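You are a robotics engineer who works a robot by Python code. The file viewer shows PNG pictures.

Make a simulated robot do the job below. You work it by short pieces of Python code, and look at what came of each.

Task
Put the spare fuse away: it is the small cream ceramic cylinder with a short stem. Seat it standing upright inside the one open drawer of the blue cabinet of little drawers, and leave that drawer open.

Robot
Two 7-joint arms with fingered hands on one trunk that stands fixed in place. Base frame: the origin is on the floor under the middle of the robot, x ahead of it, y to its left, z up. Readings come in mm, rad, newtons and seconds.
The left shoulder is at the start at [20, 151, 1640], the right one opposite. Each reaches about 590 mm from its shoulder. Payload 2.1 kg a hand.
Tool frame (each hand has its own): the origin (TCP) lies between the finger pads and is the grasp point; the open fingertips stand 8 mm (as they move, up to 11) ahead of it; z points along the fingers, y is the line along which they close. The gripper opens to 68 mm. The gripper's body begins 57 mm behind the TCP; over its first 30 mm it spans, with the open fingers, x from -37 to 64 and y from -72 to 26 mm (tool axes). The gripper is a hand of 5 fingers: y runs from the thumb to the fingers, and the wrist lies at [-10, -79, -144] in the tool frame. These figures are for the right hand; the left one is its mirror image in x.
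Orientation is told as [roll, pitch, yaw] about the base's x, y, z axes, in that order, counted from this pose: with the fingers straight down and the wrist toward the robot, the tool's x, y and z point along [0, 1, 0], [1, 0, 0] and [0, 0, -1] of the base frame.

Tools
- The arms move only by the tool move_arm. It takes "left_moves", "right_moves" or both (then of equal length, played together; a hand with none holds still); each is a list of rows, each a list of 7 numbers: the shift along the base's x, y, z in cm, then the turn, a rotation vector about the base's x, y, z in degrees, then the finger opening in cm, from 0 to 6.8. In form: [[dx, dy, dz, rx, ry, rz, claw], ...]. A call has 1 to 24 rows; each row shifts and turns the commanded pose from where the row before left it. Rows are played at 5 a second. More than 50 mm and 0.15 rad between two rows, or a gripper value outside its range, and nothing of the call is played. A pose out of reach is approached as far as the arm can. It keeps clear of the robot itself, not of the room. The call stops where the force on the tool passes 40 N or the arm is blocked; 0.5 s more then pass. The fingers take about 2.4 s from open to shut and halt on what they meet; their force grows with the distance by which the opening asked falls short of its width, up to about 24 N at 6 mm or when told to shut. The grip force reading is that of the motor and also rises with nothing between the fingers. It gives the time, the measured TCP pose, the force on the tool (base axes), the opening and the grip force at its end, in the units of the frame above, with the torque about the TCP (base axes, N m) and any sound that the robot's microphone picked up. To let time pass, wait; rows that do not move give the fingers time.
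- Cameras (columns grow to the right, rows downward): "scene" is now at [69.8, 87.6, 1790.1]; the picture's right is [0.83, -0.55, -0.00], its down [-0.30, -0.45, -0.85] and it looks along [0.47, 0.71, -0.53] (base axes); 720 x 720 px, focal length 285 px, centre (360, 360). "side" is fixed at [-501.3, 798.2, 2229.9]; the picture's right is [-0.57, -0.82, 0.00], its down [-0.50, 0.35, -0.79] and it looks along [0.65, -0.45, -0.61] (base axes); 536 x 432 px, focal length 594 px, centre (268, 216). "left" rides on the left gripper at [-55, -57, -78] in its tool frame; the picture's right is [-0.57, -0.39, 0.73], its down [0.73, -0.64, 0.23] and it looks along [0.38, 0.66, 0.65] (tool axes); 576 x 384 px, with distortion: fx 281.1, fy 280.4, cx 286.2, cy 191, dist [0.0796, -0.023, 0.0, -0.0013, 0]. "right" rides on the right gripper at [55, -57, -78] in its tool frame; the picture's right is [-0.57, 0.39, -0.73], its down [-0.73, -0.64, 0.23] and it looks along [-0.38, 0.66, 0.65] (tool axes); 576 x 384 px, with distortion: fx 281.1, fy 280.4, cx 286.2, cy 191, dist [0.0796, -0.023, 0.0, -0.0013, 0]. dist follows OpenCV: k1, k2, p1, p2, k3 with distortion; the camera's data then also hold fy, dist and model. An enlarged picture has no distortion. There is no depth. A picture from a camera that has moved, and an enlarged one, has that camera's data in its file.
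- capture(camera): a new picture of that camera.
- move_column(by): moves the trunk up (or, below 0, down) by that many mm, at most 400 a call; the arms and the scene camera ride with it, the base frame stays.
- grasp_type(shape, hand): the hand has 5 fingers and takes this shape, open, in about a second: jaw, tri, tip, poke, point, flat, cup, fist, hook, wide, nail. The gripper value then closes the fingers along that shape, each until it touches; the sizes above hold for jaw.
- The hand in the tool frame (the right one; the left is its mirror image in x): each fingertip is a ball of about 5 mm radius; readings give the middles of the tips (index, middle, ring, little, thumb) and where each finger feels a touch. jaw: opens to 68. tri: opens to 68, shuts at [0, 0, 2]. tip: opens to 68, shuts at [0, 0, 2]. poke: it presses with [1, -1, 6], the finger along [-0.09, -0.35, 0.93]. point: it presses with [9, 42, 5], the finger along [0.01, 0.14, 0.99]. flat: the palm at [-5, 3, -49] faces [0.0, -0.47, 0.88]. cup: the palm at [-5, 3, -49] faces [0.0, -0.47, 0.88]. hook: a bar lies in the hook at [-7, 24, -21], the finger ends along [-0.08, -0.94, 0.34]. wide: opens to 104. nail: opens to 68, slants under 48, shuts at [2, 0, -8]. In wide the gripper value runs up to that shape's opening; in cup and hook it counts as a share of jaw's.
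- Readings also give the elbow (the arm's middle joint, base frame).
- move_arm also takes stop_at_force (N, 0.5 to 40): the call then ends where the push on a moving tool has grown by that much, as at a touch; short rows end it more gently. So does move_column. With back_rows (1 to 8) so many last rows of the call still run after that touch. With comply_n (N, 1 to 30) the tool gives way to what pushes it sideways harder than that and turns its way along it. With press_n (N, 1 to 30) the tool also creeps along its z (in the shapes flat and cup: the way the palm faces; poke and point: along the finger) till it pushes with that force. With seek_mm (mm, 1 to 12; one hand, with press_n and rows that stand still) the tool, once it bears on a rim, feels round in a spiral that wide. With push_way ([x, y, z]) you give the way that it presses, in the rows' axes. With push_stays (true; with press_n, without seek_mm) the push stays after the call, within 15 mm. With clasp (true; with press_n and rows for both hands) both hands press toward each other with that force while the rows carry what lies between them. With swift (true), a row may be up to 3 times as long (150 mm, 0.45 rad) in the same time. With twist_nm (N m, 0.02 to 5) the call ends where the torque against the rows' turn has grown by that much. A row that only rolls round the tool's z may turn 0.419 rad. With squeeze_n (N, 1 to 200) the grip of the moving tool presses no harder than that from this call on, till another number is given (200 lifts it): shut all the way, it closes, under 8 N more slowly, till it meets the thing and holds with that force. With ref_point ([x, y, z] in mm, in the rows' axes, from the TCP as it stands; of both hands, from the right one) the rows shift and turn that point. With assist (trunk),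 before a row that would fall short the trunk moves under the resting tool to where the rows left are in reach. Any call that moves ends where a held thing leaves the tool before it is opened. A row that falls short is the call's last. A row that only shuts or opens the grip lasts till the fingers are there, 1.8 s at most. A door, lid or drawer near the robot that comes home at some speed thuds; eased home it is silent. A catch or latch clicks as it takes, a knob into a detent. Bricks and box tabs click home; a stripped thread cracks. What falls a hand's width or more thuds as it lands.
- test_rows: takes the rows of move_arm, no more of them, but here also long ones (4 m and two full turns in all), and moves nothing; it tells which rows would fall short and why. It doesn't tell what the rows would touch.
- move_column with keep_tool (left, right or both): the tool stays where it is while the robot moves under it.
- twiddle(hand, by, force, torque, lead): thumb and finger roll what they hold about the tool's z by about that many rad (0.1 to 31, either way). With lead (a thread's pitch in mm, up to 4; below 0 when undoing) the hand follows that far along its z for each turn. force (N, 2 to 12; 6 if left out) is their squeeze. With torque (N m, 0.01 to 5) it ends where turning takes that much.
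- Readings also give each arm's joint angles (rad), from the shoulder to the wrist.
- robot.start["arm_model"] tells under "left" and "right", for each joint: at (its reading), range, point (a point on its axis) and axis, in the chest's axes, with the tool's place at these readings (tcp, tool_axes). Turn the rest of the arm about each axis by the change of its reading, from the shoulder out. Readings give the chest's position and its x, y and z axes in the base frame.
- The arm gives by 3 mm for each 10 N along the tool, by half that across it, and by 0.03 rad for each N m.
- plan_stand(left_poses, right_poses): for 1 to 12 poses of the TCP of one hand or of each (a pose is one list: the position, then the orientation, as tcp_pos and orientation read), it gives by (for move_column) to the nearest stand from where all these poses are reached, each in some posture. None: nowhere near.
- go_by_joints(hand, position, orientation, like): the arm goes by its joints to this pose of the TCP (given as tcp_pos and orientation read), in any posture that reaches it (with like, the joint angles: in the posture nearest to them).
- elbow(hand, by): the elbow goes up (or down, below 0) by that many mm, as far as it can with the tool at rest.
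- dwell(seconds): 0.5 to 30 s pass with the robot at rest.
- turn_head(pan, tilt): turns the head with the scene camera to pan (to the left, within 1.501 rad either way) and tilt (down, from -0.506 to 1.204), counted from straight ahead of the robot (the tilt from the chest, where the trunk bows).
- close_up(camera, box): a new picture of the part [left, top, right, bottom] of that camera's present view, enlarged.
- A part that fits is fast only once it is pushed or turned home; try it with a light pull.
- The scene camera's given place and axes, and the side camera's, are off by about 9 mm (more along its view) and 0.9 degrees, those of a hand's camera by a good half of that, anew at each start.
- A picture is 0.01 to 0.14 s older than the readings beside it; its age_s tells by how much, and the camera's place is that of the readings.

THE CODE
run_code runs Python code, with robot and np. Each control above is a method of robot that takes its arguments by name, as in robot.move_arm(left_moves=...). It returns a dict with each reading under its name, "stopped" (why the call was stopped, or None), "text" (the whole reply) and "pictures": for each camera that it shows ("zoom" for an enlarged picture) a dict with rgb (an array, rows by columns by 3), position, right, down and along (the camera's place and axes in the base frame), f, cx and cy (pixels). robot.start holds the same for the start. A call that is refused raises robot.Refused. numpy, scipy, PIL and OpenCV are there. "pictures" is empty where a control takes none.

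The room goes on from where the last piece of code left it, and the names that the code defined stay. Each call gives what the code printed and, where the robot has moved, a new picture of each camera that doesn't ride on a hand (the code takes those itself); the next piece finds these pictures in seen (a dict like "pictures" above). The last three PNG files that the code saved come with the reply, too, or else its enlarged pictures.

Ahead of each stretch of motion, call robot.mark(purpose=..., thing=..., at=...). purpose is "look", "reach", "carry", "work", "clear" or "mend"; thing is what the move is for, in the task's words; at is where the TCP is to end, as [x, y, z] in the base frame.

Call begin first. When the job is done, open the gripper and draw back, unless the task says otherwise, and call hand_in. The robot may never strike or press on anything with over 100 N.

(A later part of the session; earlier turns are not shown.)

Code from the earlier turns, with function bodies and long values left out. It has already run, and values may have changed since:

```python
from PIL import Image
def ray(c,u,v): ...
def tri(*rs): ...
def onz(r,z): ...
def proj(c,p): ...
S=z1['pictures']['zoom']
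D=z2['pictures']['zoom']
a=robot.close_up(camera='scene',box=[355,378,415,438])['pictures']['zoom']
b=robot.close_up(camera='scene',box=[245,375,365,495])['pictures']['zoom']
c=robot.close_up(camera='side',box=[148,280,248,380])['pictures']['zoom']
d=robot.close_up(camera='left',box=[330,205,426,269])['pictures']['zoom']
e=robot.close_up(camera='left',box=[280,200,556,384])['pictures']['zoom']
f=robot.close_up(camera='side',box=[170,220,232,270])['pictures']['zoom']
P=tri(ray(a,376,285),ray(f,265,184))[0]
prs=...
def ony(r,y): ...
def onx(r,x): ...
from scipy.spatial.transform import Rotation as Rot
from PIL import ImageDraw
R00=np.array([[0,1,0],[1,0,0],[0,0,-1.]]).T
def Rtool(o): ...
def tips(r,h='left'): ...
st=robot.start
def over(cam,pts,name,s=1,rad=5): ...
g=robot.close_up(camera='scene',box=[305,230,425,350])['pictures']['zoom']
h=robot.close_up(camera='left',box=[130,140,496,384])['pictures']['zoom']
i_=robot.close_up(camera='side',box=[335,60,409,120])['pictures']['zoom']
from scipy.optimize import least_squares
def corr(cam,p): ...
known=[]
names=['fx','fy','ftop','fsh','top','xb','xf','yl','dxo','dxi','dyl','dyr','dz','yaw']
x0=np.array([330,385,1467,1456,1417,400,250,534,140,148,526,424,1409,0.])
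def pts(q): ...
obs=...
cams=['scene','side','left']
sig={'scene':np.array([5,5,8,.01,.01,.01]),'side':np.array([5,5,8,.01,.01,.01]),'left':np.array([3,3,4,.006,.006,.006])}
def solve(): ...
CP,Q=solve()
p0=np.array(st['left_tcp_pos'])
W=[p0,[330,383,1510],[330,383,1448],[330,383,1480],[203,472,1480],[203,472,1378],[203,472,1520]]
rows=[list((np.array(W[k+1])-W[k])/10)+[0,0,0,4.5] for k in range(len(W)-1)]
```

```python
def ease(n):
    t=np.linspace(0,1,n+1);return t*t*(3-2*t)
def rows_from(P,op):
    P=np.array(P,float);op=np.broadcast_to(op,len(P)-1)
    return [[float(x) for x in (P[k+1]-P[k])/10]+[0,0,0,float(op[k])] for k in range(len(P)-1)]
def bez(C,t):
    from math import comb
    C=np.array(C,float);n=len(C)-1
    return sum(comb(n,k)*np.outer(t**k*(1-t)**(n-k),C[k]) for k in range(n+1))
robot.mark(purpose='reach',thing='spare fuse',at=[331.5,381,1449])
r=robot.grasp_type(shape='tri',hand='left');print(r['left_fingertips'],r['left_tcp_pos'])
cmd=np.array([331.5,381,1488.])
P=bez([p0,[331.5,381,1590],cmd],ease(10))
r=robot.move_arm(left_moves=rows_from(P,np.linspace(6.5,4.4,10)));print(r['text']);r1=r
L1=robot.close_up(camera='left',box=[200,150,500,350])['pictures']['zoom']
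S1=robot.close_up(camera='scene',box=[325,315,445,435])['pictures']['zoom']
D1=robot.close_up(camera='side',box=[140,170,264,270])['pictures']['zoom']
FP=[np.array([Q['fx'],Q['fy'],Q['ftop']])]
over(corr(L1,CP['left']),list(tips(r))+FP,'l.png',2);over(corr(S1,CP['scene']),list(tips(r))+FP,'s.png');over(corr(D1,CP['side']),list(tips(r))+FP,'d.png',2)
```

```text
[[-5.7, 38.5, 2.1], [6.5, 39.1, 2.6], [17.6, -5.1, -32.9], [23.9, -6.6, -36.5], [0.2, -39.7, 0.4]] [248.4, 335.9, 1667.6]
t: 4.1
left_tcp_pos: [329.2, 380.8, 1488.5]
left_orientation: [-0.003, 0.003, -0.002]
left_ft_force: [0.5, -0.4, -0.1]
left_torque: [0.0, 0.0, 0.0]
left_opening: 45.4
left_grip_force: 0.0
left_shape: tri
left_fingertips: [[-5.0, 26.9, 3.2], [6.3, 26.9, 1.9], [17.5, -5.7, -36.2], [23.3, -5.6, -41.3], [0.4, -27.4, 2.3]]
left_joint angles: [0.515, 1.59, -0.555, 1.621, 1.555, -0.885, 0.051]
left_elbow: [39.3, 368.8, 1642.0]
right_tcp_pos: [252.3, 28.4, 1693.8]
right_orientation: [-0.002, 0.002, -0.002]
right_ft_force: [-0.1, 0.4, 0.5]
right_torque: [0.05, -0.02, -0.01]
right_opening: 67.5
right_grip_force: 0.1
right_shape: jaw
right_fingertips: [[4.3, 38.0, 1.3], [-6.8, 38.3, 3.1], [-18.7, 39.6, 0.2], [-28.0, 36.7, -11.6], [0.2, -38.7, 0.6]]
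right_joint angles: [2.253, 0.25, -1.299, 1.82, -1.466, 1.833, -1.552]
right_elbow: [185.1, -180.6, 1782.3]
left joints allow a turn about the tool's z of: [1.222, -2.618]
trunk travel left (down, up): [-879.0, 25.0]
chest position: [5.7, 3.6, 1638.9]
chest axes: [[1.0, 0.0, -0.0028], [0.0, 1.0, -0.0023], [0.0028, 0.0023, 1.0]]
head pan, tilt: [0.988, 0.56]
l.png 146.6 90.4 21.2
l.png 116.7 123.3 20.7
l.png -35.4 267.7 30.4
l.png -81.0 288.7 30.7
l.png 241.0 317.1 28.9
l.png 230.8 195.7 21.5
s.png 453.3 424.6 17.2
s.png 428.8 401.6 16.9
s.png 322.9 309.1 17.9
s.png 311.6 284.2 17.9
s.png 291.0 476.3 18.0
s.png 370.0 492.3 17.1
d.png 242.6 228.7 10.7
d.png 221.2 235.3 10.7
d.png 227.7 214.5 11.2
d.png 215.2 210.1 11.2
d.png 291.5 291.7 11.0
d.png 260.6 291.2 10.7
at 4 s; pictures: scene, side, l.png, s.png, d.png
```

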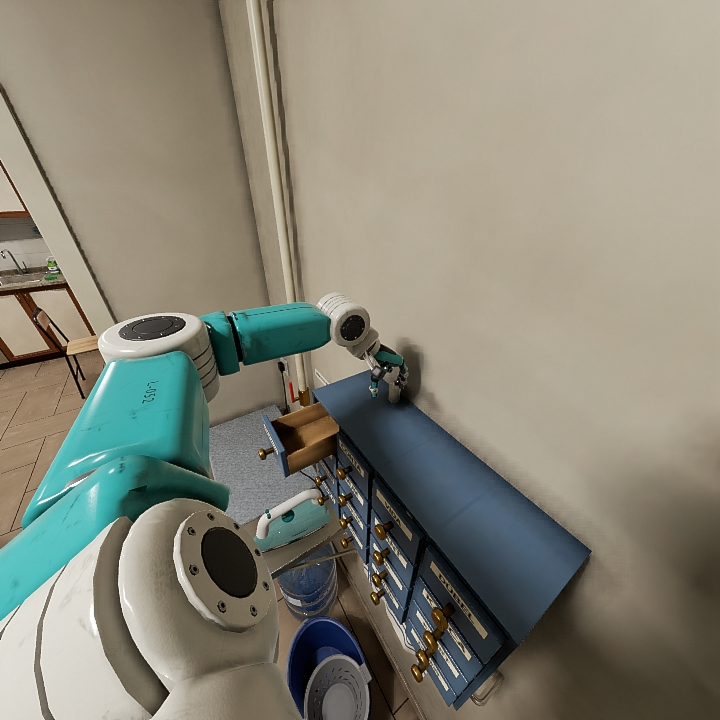

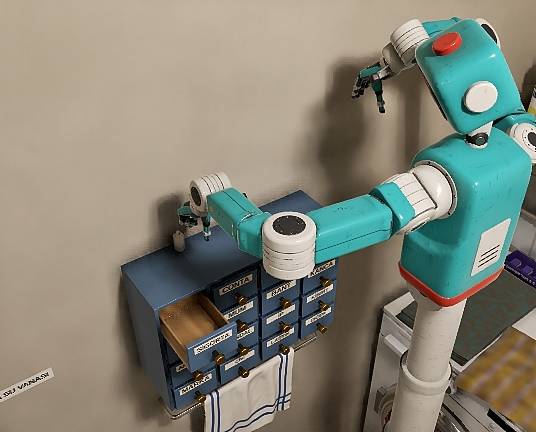

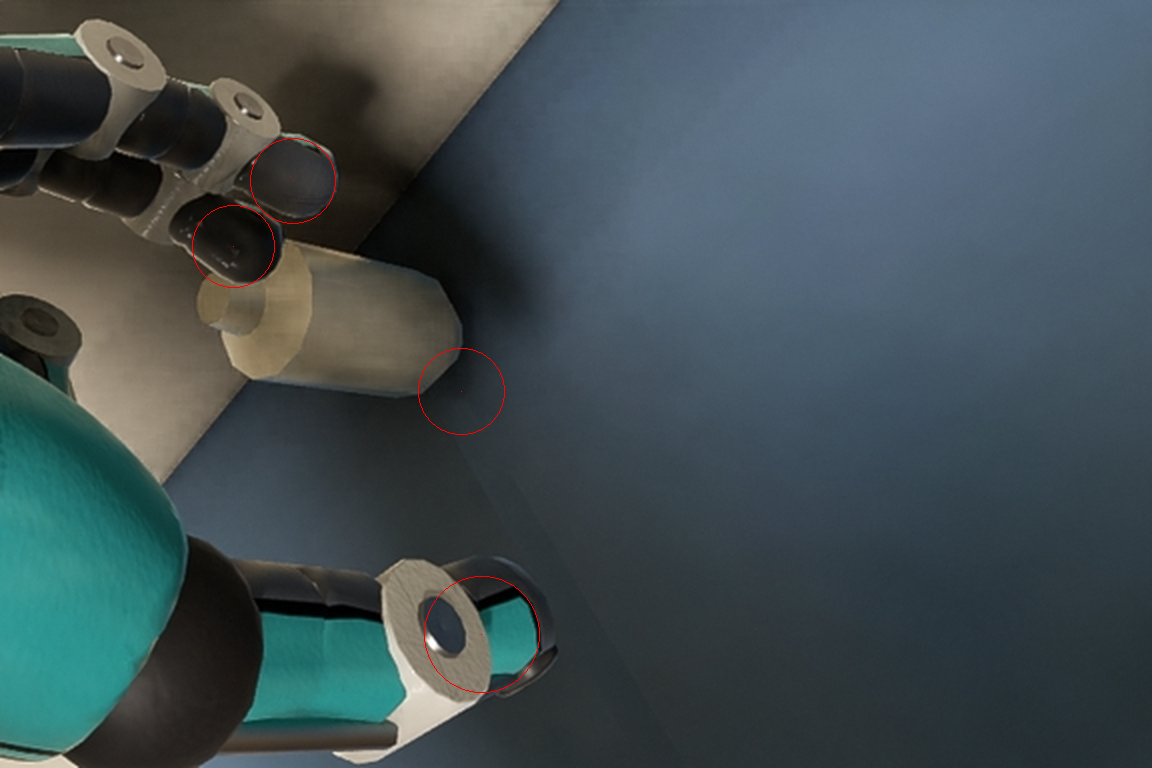

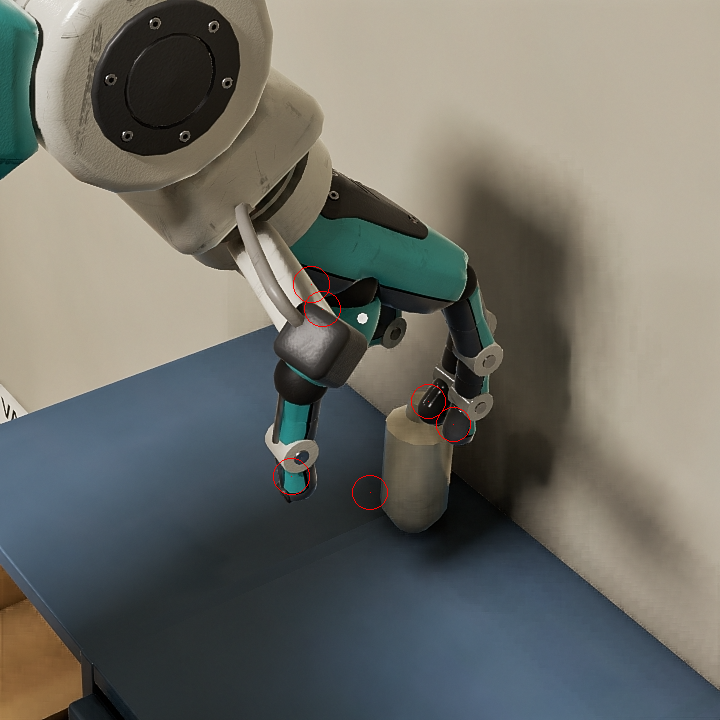

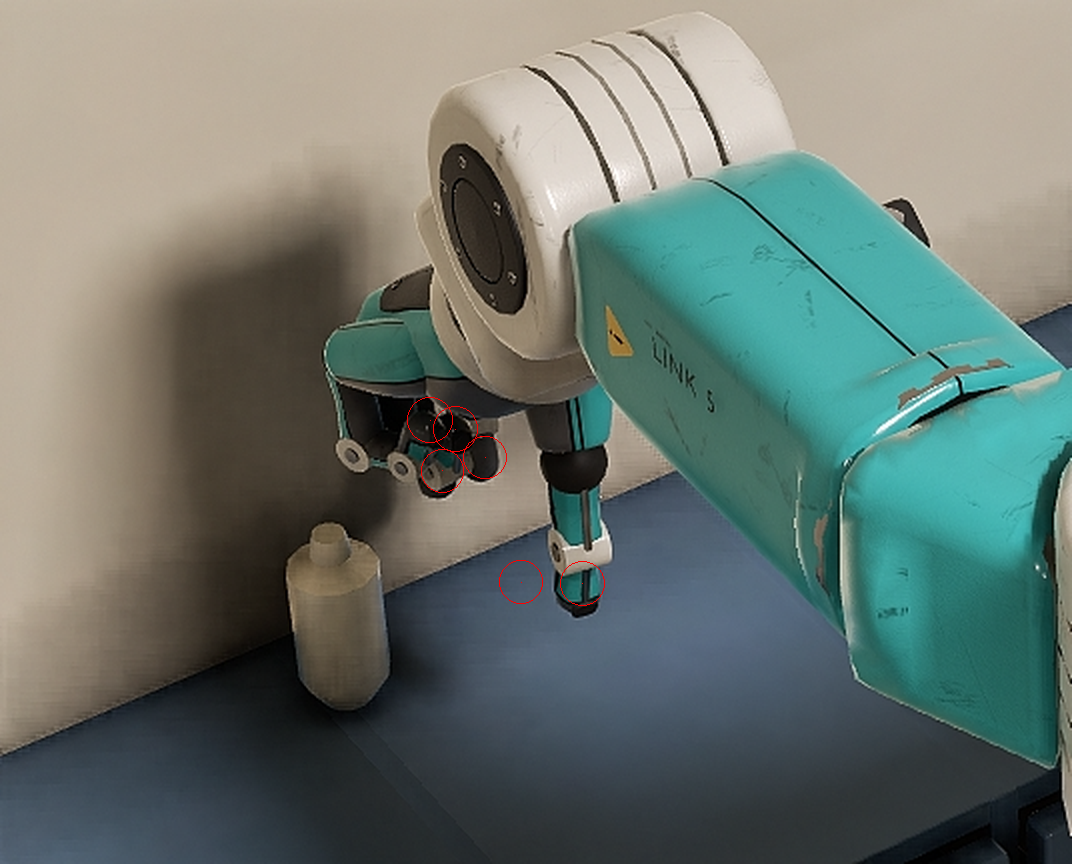

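```python
L2=robot.close_up(camera='left',box=[230,195,338,267])['pictures']['zoom']
S2=robot.close_up(camera='scene',box=[365,362,425,422])['pictures']['zoom']
D2=robot.close_up(camera='side',box=[155,215,217,265])['pictures']['zoom']
print(tri(ray(corr(L1,CP['left']),213/2,300/2),ray(corr(D1,CP['side']),328/2,533/2)))
print(tri(ray(corr(L1,CP['left']),266/2,309/2),ray(corr(D1,CP['side']),333/2,567/2),ray(corr(S1,CP['scene']),419,424)))
```

```text
(array([ 372.9,  410.1, 1467.5]), [0.0, 0.0])
(array([ 373.3,  409.8, 1456.7]), [0.5, 0.1, 0.4])
at 4 s; pictures: 023_zoom.png, 024_zoom.png, 025_zoom.png
```

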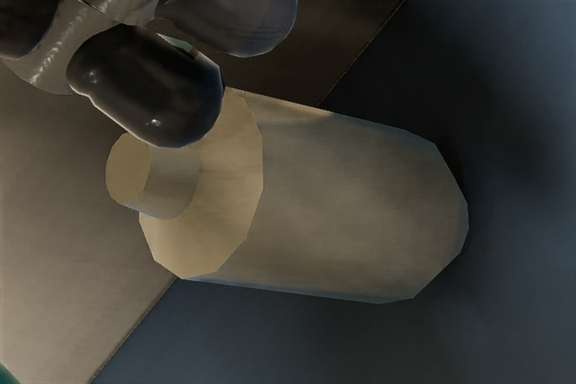

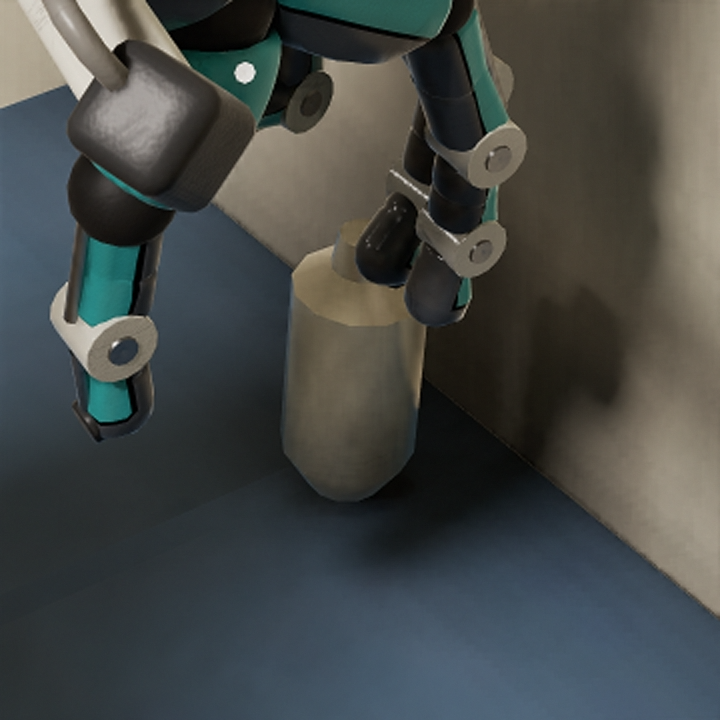

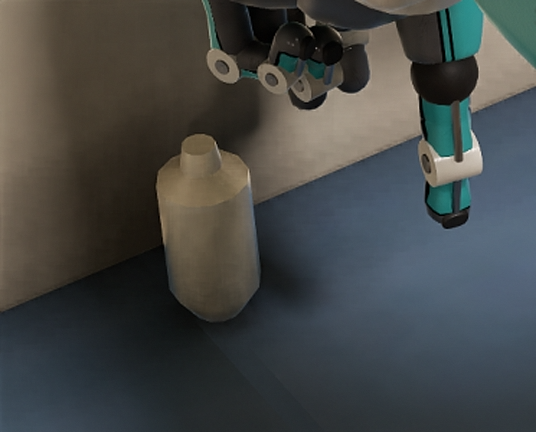

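```python
T1=tips(r1)
for P_,uv in zip(T1[[0,1]],[(297,178),(243,245)]): known.append(('left',L1,P_,np.array(uv)/2,1.0))
known.append(('left',L1,T1[4],np.array((492,620))/2,1.5))
for P_,uv in zip(T1[[0,1,4]],[(436,292),(386,255),(117,402)]): known.append(('scene',S2,P_,uv,1.0))
known.append(('side',D2,T1[4],(448,204),1.2));known.append(('side',D2,T1[0],(352,75),1.2));known.append(('side',D2,T1[1],(308,91),1.2))
names=names[:14]+['gx','gy'];x0=np.r_[x0[:14],373,410]
_pts=pts
def pts(q):
    o=_pts(q);Q=dict(zip(names,q));o['gtop']=[Q['gx'],Q['gy'],Q['ftop']];o['gsh']=[Q['gx'],Q['gy'],Q['fsh']];return o
obs+=[('left',L2,'gtop',(128,168),.3),('side',D2,'gtop',(198,145),.3),('left',L2,'gsh',(200,182),.4),('side',D2,'gsh',(203,178),.3),('scene',S2,'gsh',(360,285),.4)]
CP,Q=solve()
cL,cS,cD=corr(L1,CP['left']),corr(S1,CP['scene']),corr(D1,CP['side'])
Rt=Rtool(r1['left_orientation']);pt=np.array(r1['left_tcp_pos'])
tool=lambda p:(np.array(p)-pt)@Rt
for k,(l,s) in {'idx DIP':((248,104),(481,407)),'idx PIP':((125,52),(490,360)),'thumb IP':((445,626),(302,457))}.items():
    p,er=tri(ray(cL,l[0]/2,l[1]/2),ray(cS,*s));print(k,tool(p),er)
for k,uv in {'little PIP':(352,455),'little DIP':(401,467),'little MCP':(330,350)}.items():
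    print(k,[tool(ony(ray(cD,uv[0]/2,uv[1]/2),pt[1]+x)) for x in (30,34,38)])
for k,uv in {'idx MCP':(472,280),'mid PIP':(488,322)}.items():
    print(k,[tool(ony(ray(cS,*uv),pt[1]+x)) for x in (-10,-5,0)])
print('cam corners',[tool(ony(ray(cS,*uv),pt[1]-60)) for uv in [(366,343),(340,388),(275,350),(305,303)]])
print('back edge',[onz(ray(cL,u/2,v/2),Q['top']) for u,v in [(560,0),(360,250),(165,482)]])
Lw=robot.capture(camera='left')['pictures']['left'];Image.fromarray(Lw['rgb']).resize((1152,768)).save('l.png')
Rw=robot.capture(camera='right')['pictures']['right'];Image.fromarray(Rw['rgb']).resize((1152,768)).save('r.png')
```

```text
cost 17.201959403521766 114 1.6221468780557324
scene [8.1 1.6 3.3] [ 0.3  0.  -0.2]
side [-2.2 -2.8  5.3] [0.2 0.1 0.4]
left [ 2.   1.3 -2.2] [-0.3  0.5  0.3]
{'fx': (329.5, 0.6), 'fy': (381.5, 0.5), 'ftop': (1469.6, 0.7), 'fsh': (1459.3, 0.7), 'top': (1418.8, 1.2), 'xb': (400.0, 1.3), 'xf': (252.2, 1.2), 'yl': (530.3, 1.1), 'dxo': (143.7, 1.0), 'dxi': (151.1, 1.0), 'dyl': (521.0, 1.1), 'dyr': (418.8, 1.0), 'dz': (1409.5, 1.2), 'yaw': (-0.008, 0.0), 'gx': (371.5, 0.7), 'gy': (409.1, 0.5)}
idx DIP [-11.8  28.6  -8.2] [0.0, 0.0]
idx PIP [-12.6  29.3 -24.5] [0.0, 0.0]
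thumb IP [ -7.  -30.8 -12.4] [0.0, 0.0]
little PIP [array([ 30. ,  19.9, -19.8]), array([ 33.9,  11.1, -27.3]), array([ 37.9,   2.3, -34.8])]
little DIP [array([ 29.9,  -5.1, -32.4]), array([ 33.9, -13.6, -39.7]), array([ 37.8, -22.1, -47.1])]
little MCP [array([ 29.9,  24.8, -46.7]), array([ 33.9,  16. , -53.8]), array([ 37.8,   7.1, -61. ])]
idx MCP [array([-10.1,  21.8, -52.1]), array([ -5.1,  26.6, -47.9]), array([ -0.1,  31.4, -43.6])]
mid PIP [array([-10. ,  29.4, -35.8]), array([ -5. ,  34.3, -31.2]), array([ -0. ,  39.3, -26.7])]
cam corners [array([-60.4, -55.3, -88.8]), array([-60.4, -61.8, -79.4]), array([-60.4, -79.6, -96.1]), array([ -60.5,  -72.3, -105.1])]
back edge [array([ 399.7,  351.9, 1418.8]), array([ 399. ,  413.7, 1418.8]), array([ 400.3,  488.3, 1418.8])]
at 4 s; pictures: l.png, r.png
```

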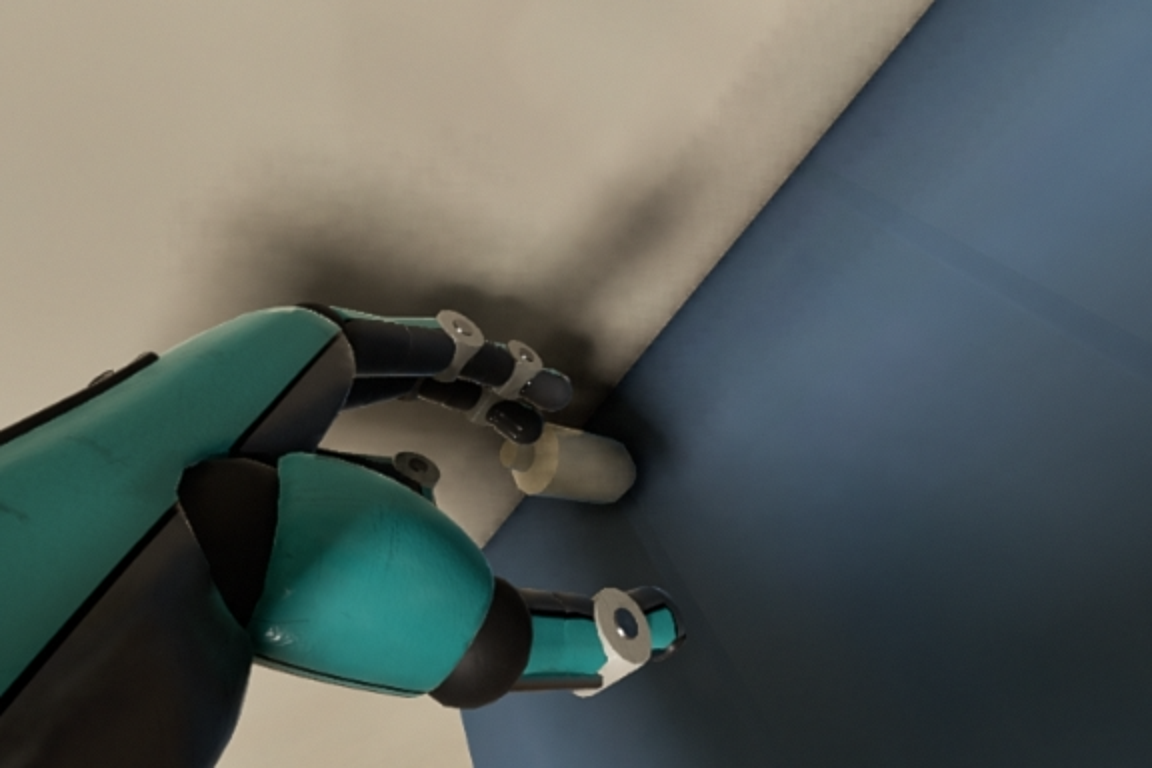

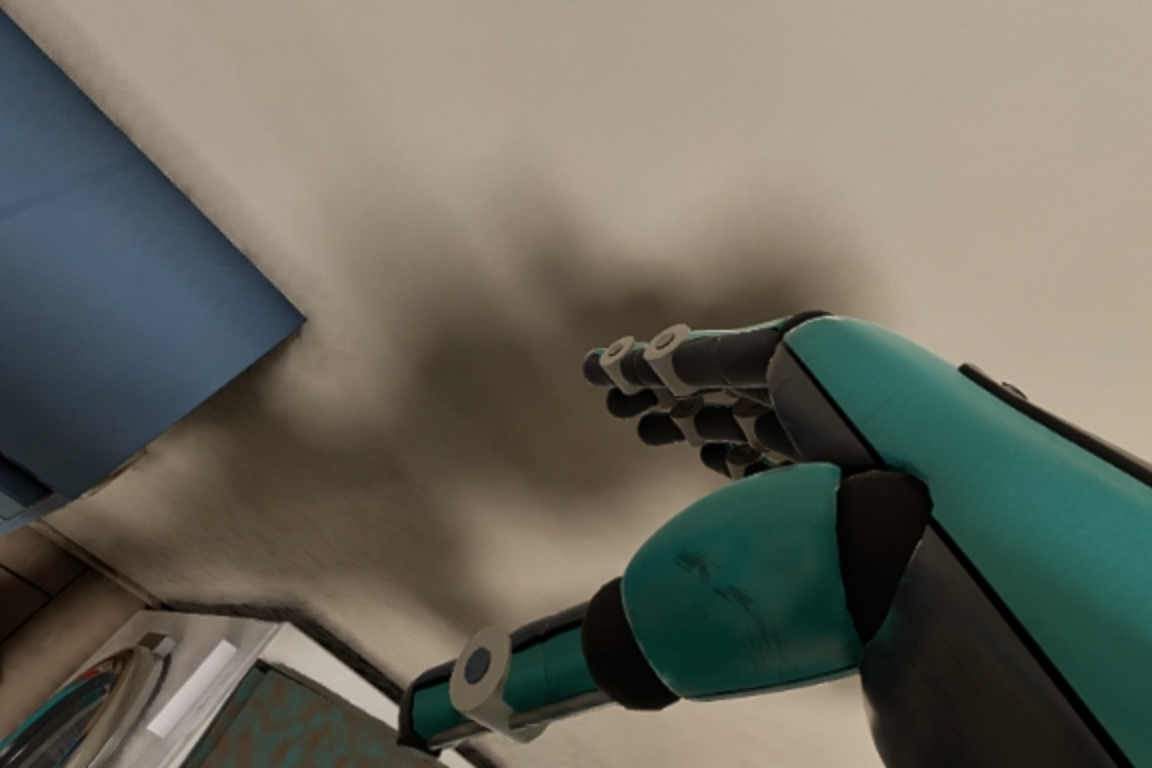

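```python
def Rg(yaw,tilt): return Rot.from_euler('xyz',[-tilt,0,yaw],degrees=True).as_matrix()@R00
print(np.round(Rg(66,15),2).tolist(), Rg(66,15)@[10,-79,-144])
def model(op):
    k=(op-45)/2
    return np.array([[-5,27+k,3,5.5],[6.3,27+k,2,5.5],[0.4,-27.4-k,2.3,6.5],[-6.5,28.6+.8*k,-8.2,7],[-7,29.3+.5*k,-24.5,7.5],[6,32+.8*k,-9,7],[6,37+.5*k,-27,7.5],[-7,24,-50,9],[0,-31-.8*k,-12.4,8.5],[0,-28-.4*k,-40,10],
      [30,18,-23,7.5],[29,-2,-31,7],[18,22,-21,7.5],[18,2,-25,7],[30,20,-50,9],[28,-10,-68,11],[28,-40,-85,14],[0,-50,-80,22],[-60,-67,-90,16],[-58,-55,-80,9],[10,-79,-144,48]],float)
GP=np.array([0.5,0,2.5])
def boxd(p,lo,hi): return np.linalg.norm(np.maximum(np.maximum(np.array(lo)-p,p-np.array(hi)),0),axis=1)
boxes={'wall':([399.5,-1e3,0],[500,1e3,3e3]),'top':([252,100,1409],[400,531,1419]),'front':([143,419,1344],[151.5,521,1410]),'frontin':([151,421,1344],[155,519,1396]),'L':([151,514.5,1344],[283,519,1396]),'R':([151,421,1344],[283,425.5,1396]),'next':([243,310,1344],[252,415,1410])}
def clear(tcp,R,op):
    M=model(op);p=tcp+M[:,:3]@R.T
    return {k:(round(float((boxd(p,*v)-M[:,3]).min()),1)) for k,v in boxes.items()}
G=np.array([Q['gx'],Q['gy'],1450.])
for yw in (55,60,66,72):
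    print(yw,[(tl,clear(G-Rg(yw,tl)@GP,Rg(yw,tl),36)['wall']) for tl in (0,8,12,15,20)])
for yw in (0,20,35,50,66):
  for pos in ([203,470,1381],[205,464,1381],[210,466,1381]):
    R=Rg(yw,15);print(yw,pos,clear(np.array(pos)-R@GP,R,38))
def pose_rows(Ps,Rs,op):
    op=np.broadcast_to(op,len(Ps)-1)
    return [[float(x) for x in (np.array(Ps[k+1])-Ps[k])/10]+[float(x) for x in Rot.from_matrix(Rs[k+1]@Rs[k].T).as_rotvec(degrees=True)]+[float(op[k])] for k in range(len(Ps)-1)]
for yw in (66,30):
    Ra=Rg(66,15);Rb=Rg(yw,15)
    print(robot.test_rows(left_moves=pose_rows([pt,G+[0,0,40],G,G+[0,0,30],[207,466,1480],[207,466,1380],[207,466,1500]],[Rt,Ra,Ra,Ra,Rb,Rb,Rb],3.6))['text'])
```

```text
[[-0.88, 0.41, 0.24], [0.39, 0.91, -0.11], [-0.26, 0.0, -0.97]] [-75.  -53.1 136.5]
55 [(0, -1.1), (8, 2.0), (12, 2.9), (15, 3.4), (20, 4.3)]
60 [(0, -6.9), (8, 3.8), (12, 4.5), (15, 5.1), (20, 6.0)]
66 [(0, -16.0), (8, -3.7), (12, 2.8), (15, 7.2), (20, 8.2)]
72 [(0, -16.0), (8, -12.0), (12, -5.3), (15, -0.1), (20, 8.7)]
0 [203, 470, 1381] {'wall': 153.8, 'top': 6.3, 'front': 14.8, 'frontin': 11.3, 'L': 2.1, 'R': 33.5, 'next': 45.9}
0 [205, 464, 1381] {'wall': 151.8, 'top': 4.3, 'front': 16.8, 'frontin': 13.3, 'L': 8.0, 'R': 27.5, 'next': 39.6}
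0 [210, 466, 1381] {'wall': 146.8, 'top': -0.7, 'front': 21.8, 'frontin': 18.3, 'L': 6.1, 'R': 29.5, 'next': 40.6}
20 [203, 470, 1381] {'wall': 160.3, 'top': 12.8, 'front': 15.3, 'frontin': 11.8, 'L': -1.8, 'R': 29.5, 'next': 54.6}
20 [205, 464, 1381] {'wall': 158.3, 'top': 10.8, 'front': 17.3, 'frontin': 13.8, 'L': 4.0, 'R': 23.5, 'next': 48.3}
20 [210, 466, 1381] {'wall': 153.3, 'top': 5.8, 'front': 22.3, 'frontin': 18.8, 'L': 2.1, 'R': 25.5, 'next': 49.2}
35 [203, 470, 1381] {'wall': 166.1, 'top': 18.8, 'front': 16.6, 'frontin': 14.5, 'L': -1.7, 'R': 22.6, 'next': 60.9}
35 [205, 464, 1381] {'wall': 164.1, 'top': 16.8, 'front': 18.4, 'frontin': 16.5, 'L': 4.1, 'R': 16.6, 'next': 54.6}
35 [210, 466, 1381] {'wall': 159.1, 'top': 11.8, 'front': 23.0, 'frontin': 21.5, 'L': 2.1, 'R': 18.6, 'next': 55.5}
50 [203, 470, 1381] {'wall': 169.9, 'top': 23.6, 'front': 15.5, 'frontin': 14.4, 'L': 0.9, 'R': 16.6, 'next': 59.9}
50 [205, 464, 1381] {'wall': 167.9, 'top': 21.6, 'front': 17.5, 'frontin': 16.2, 'L': 6.8, 'R': 10.6, 'next': 55.0}
50 [210, 466, 1381] {'wall': 162.9, 'top': 16.6, 'front': 22.5, 'frontin': 20.8, 'L': 4.8, 'R': 12.6, 'next': 51.8}
66 [203, 470, 1381] {'wall': 175.4, 'top': 30.1, 'front': 10.6, 'frontin': 10.3, 'L': 6.4, 'R': 11.6, 'next': 53.2}
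66 [205, 464, 1381] {'wall': 173.4, 'top': 28.1, 'front': 12.6, 'frontin': 12.0, 'L': 10.3, 'R': 5.6, 'next': 48.4}
66 [210, 466, 1381] {'wall': 168.4, 'top': 23.1, 'front': 17.6, 'frontin': 16.4, 'L': 8.9, 'R': 7.6, 'next': 45.2}
every row is in reach
left fingertips at the last pose, as now bent (base frame): [[223.0, 487.0, 1499.0], [213.0, 492.0, 1497.0], [181.0, 471.0, 1531.0], [175.0, 474.0, 1534.0], [196.0, 440.0, 1499.0]]
every row is in reach
left fingertips at the last pose, as now bent (base frame): [[233.0, 474.0, 1499.0], [227.0, 483.0, 1497.0], [189.0, 485.0, 1531.0], [186.0, 491.0, 1534.0], [184.0, 451.0, 1499.0]]
at 4 s; pictures: scene, side
```

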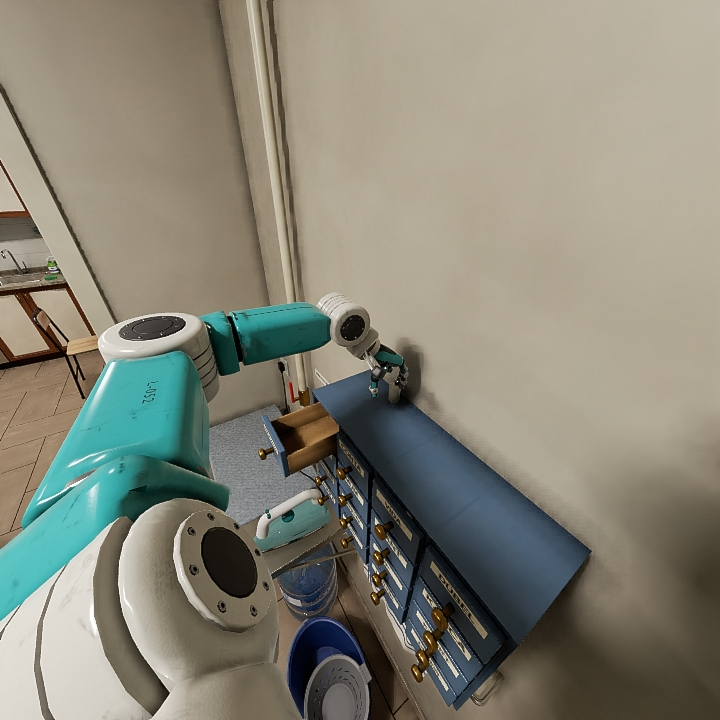

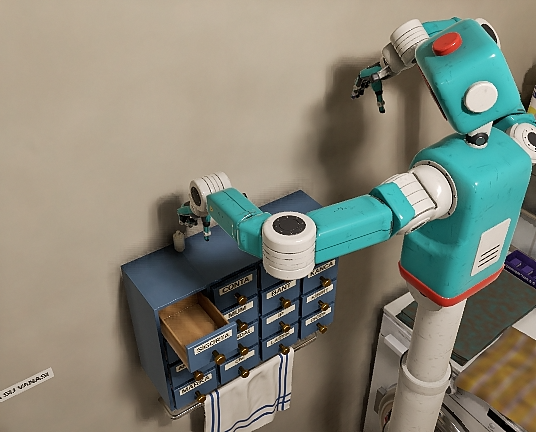

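```python
RG=Rg(65,16)
tgt=G-RG@GP
pre=tgt+[-1,0,30]
n=14;t=ease(n);tr=np.r_[ease(n-1),1]
rv=Rot.from_matrix(RG@Rt.T).as_rotvec()
Rs=[Rot.from_rotvec(rv*x).as_matrix()@Rt for x in tr]
Ps=bez([pt,[345,398,1490],pre],t);ops=np.linspace(4.4,3.8,n)
print('wall',[clear(Ps[k+1],Rs[k+1],ops[k]*10+1)['wall'] for k in range(n)])
rows=pose_rows(Ps,Rs,ops);tt=robot.test_rows(left_moves=rows)['text'];print(tt)
assert 'every row is in reach' in tt
robot.mark(purpose='reach',thing='spare fuse',at=[float(x) for x in tgt])
r=robot.move_arm(left_moves=rows);r2=r
def show(r):
    for k in ['stopped','t','left_tcp_pos','left_orientation','left_ft_force','left_torque','left_opening','left_grip_force','left_fingertips','left_joint angles','left_elbow']:print(k,r[k])
    for l in r['text'].split('\n'):
        if not l.startswith(('right_','left_tcp','left_ori','left_ft','left_torque','left_open','left_grip','left_fingertips','left_joint','left_elbow','left_shape','chest','head','trunk','t:')):print('>>',l)
show(r);print(pre)
L3=robot.close_up(camera='left',box=[230,170,446,314])['pictures']['zoom']
S3=robot.close_up(camera='scene',box=[345,345,435,435])['pictures']['zoom']
D3=robot.close_up(camera='side',box=[145,195,232,265])['pictures']['zoom']
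FP=[np.array([Q['gx'],Q['gy'],Q['ftop']])]
over(corr(L3,CP['left']),list(tips(r))+FP,'l.png',2);over(corr(S3,CP['scene']),list(tips(r))+FP,'s.png');over(corr(D3,CP['side']),list(tips(r))+FP,'d.png',2)
```

```text
wall [25.4, 24.9, 24.1, 23.3, 22.7, 22.3, 20.2, 17.8, 15.5, 13.4, 11.4, 9.7, 8.2, 7.5]
every row is in reach
left fingertips at the last pose, as now bent (base frame): [[386.0, 430.0, 1482.0], [377.0, 435.0, 1480.0], [344.0, 415.0, 1513.0], [338.0, 418.0, 1517.0], [359.0, 383.0, 1481.0]]
stopped None
t 7.6
left_tcp_pos [370.6, 408.0, 1482.7]
left_orientation [-0.28, -0.001, 1.135]
left_ft_force [1.2, 1.4, 0.0]
left_torque [0.0, -0.01, 0.0]
left_opening 38.2
left_grip_force 0.1
left_fingertips [[-4.9, 24.0, 3.0], [5.7, 23.8, 2.2], [16.1, -4.6, -36.9], [24.3, -4.7, -40.8], [-0.8, -23.9, 1.6]]
left_joint angles [0.67, 1.26, -0.51, 1.546, 0.764, -1.312, 1.386]
left_elbow [89.0, 353.1, 1593.5]
>> left joints allow a turn about the tool's z of: [1.745, -1.222]
[ 370.3  409.2 1482.5]
l.png 120.4 78.9 29.8
l.png 83.5 123.2 29.0
l.png -139.8 296.1 41.9
l.png -200.3 338.3 41.7
l.png 232.5 348.7 39.3
l.png 189.4 221.3 31.1
s.png 401.0 194.4 20.8
s.png 358.4 205.7 20.8
s.png 305.5 154.8 22.7
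s.png 265.9 152.5 22.8
s.png 435.7 314.2 22.5
s.png 400.2 290.6 21.3
d.png 129.1 197.5 15.3
d.png 131.9 222.4 15.4
d.png 213.7 167.6 15.8
d.png 215.5 181.2 15.9
d.png 276.9 188.3 15.3
d.png 203.2 226.8 15.2
at 8 s; pictures: scene, side, l.png, s.png, d.png
```

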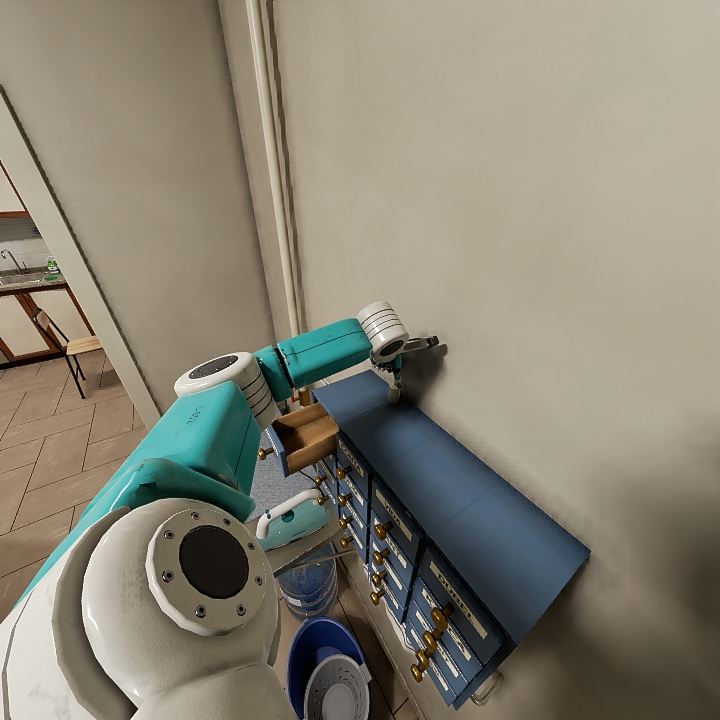

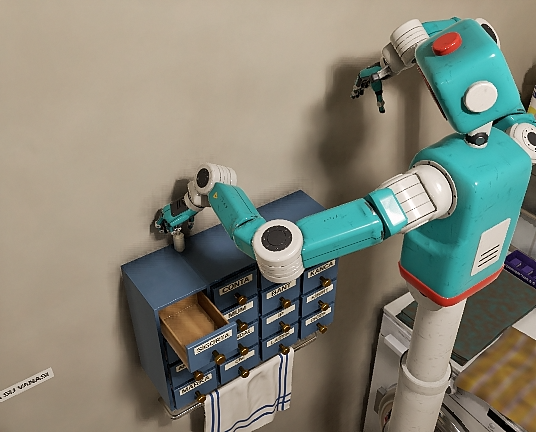

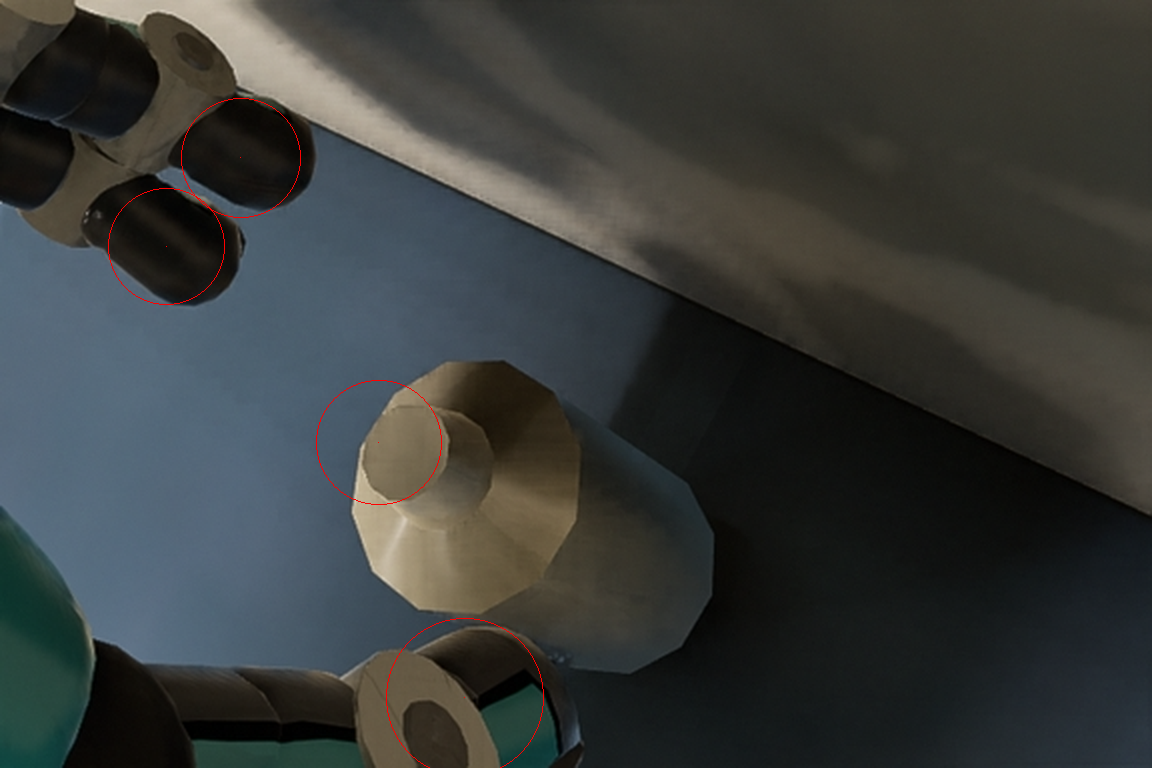

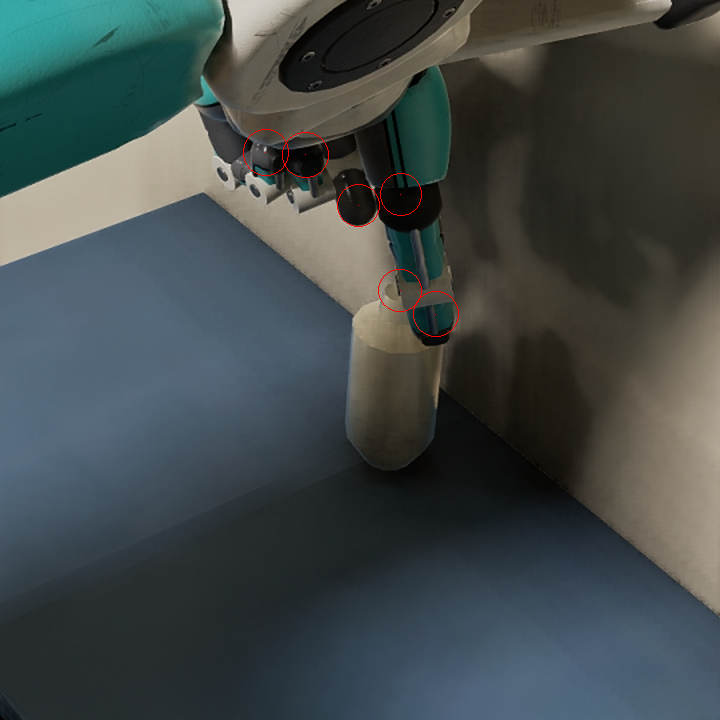

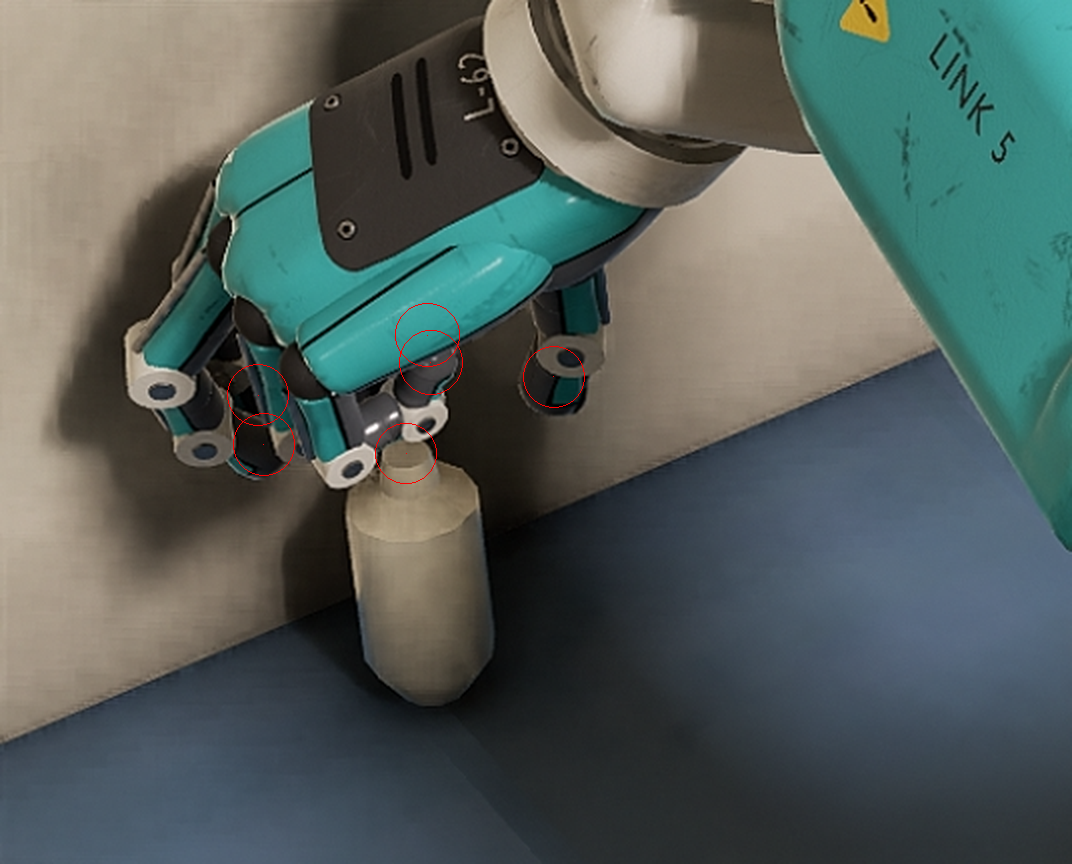

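```python
T2=tips(r2)
for P_,uv in zip(T2[[0,1]],[(256,152),(184,248)]): known.append(('left',L3,P_,np.array(uv)/2,1.0))
known.append(('left',L3,T2[4],np.array((498,703))/2,1.5))
known.append(('scene',S3,T2[1],(357,205),1.));known.append(('scene',S3,T2[4],(432,319),1.))
known.append(('side',D3,T2[1],np.array((261,447))/2,1.));known.append(('side',D3,T2[4],np.array((552,380))/2,1.))
obs+=[('left',L3,'gtop',np.array((405,453))/2,.3),('left',L3,'gsh',np.array((466,487))/2,.3),('side',D3,'gtop',np.array((407,453))/2,.3)]
CP,Q=solve()
G=np.array([Q['gx'],Q['gy'],Q['fsh']-8.5]);R2=Rtool(r2['left_orientation']);GP=np.array([0.2,0,2.3])
tgt=G-R2@GP;p2=np.array(r2['left_tcp_pos']);print(G,tgt,tgt-p2)
assert np.linalg.norm((tgt-p2)[:2])<4
Ps=bez([p2,[tgt[0],tgt[1],1472],tgt],ease(6))
r=robot.move_arm(left_moves=rows_from(Ps,3.8),stop_at_force=5);show(r);r3=r
L4=robot.close_up(camera='left',box=[190,150,406,294])['pictures']['zoom']
S4=robot.close_up(camera='scene',box=[345,345,435,435])['pictures']['zoom']
D4=robot.close_up(camera='side',box=[145,195,232,265])['pictures']['zoom']
FP=[np.array([Q['gx'],Q['gy'],Q['ftop']])]
over(corr(L4,CP['left']),list(tips(r))+FP,'l.png',2);over(corr(S4,CP['scene']),list(tips(r))+FP,'s.png');over(corr(D4,CP['side']),list(tips(r))+FP,'d.png',2)
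```

```text
cost 28.231235563987397 134 2.8427615683058205
scene [7.2 0.7 4.2] [ 0.2  0.2 -0.3]
side [-3.3 -2.1  6.8] [0.3 0.1 0.4]
left [0.2 1.3 1.4] [-0.2  1.   0.4]
{'fx': (330.0, 0.4), 'fy': (381.0, 0.3), 'ftop': (1469.7, 0.4), 'fsh': (1459.4, 0.5), 'top': (1418.3, 1.0), 'xb': (400.6, 1.1), 'xf': (253.1, 1.1), 'yl': (529.6, 0.9), 'dxo': (144.7, 0.9), 'dxi': (152.0, 0.9), 'dyl': (520.1, 1.0), 'dyr': (418.2, 0.9), 'dz': (1409.2, 1.0), 'yaw': (-0.01, 0.0), 'gx': (372.0, 0.3), 'gy': (408.4, 0.3)}
[ 372.   408.4 1450.9] [ 371.6  408.6 1453.1] [  1.    0.6 -29.6]
stopped None
t 9.4
left_tcp_pos [371.5, 408.3, 1452.8]
left_orientation [-0.28, -0.001, 1.135]
left_ft_force [0.1, 0.5, -0.9]
left_torque [0.0, -0.01, 0.0]
left_opening 38.2
left_grip_force 0.1
left_fingertips [[-4.9, 24.0, 3.0], [5.7, 23.8, 2.2], [16.1, -4.6, -36.9], [24.3, -4.7, -40.8], [-0.8, -23.9, 1.6]]
left_joint angles [0.59, 1.239, -0.527, 1.52, 0.724, -1.218, 1.429]
left_elbow [85.8, 350.9, 1582.1]
>> left joints allow a turn about the tool's z of: [0.698, -1.222]
l.png 229.6 120.0 30.6
l.png 191.5 165.9 29.8
l.png -37.8 342.7 43.9
l.png -101.3 387.2 43.7
l.png 350.3 395.9 40.8
l.png 188.8 208.8 39.7
s.png 392.0 292.6 20.2
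s.png 350.6 303.6 20.2
s.png 299.3 263.1 22.0
s.png 261.0 261.3 22.1
s.png 425.2 416.8 21.8
s.png 401.1 291.0 21.4
d.png 135.9 268.3 15.1
d.png 138.8 293.1 15.2
d.png 219.7 241.0 15.6
d.png 221.5 254.9 15.7
d.png 281.7 258.9 15.0
d.png 203.4 226.5 15.2
at 9 s; pictures: scene, side, l.png, s.png, d.png
```

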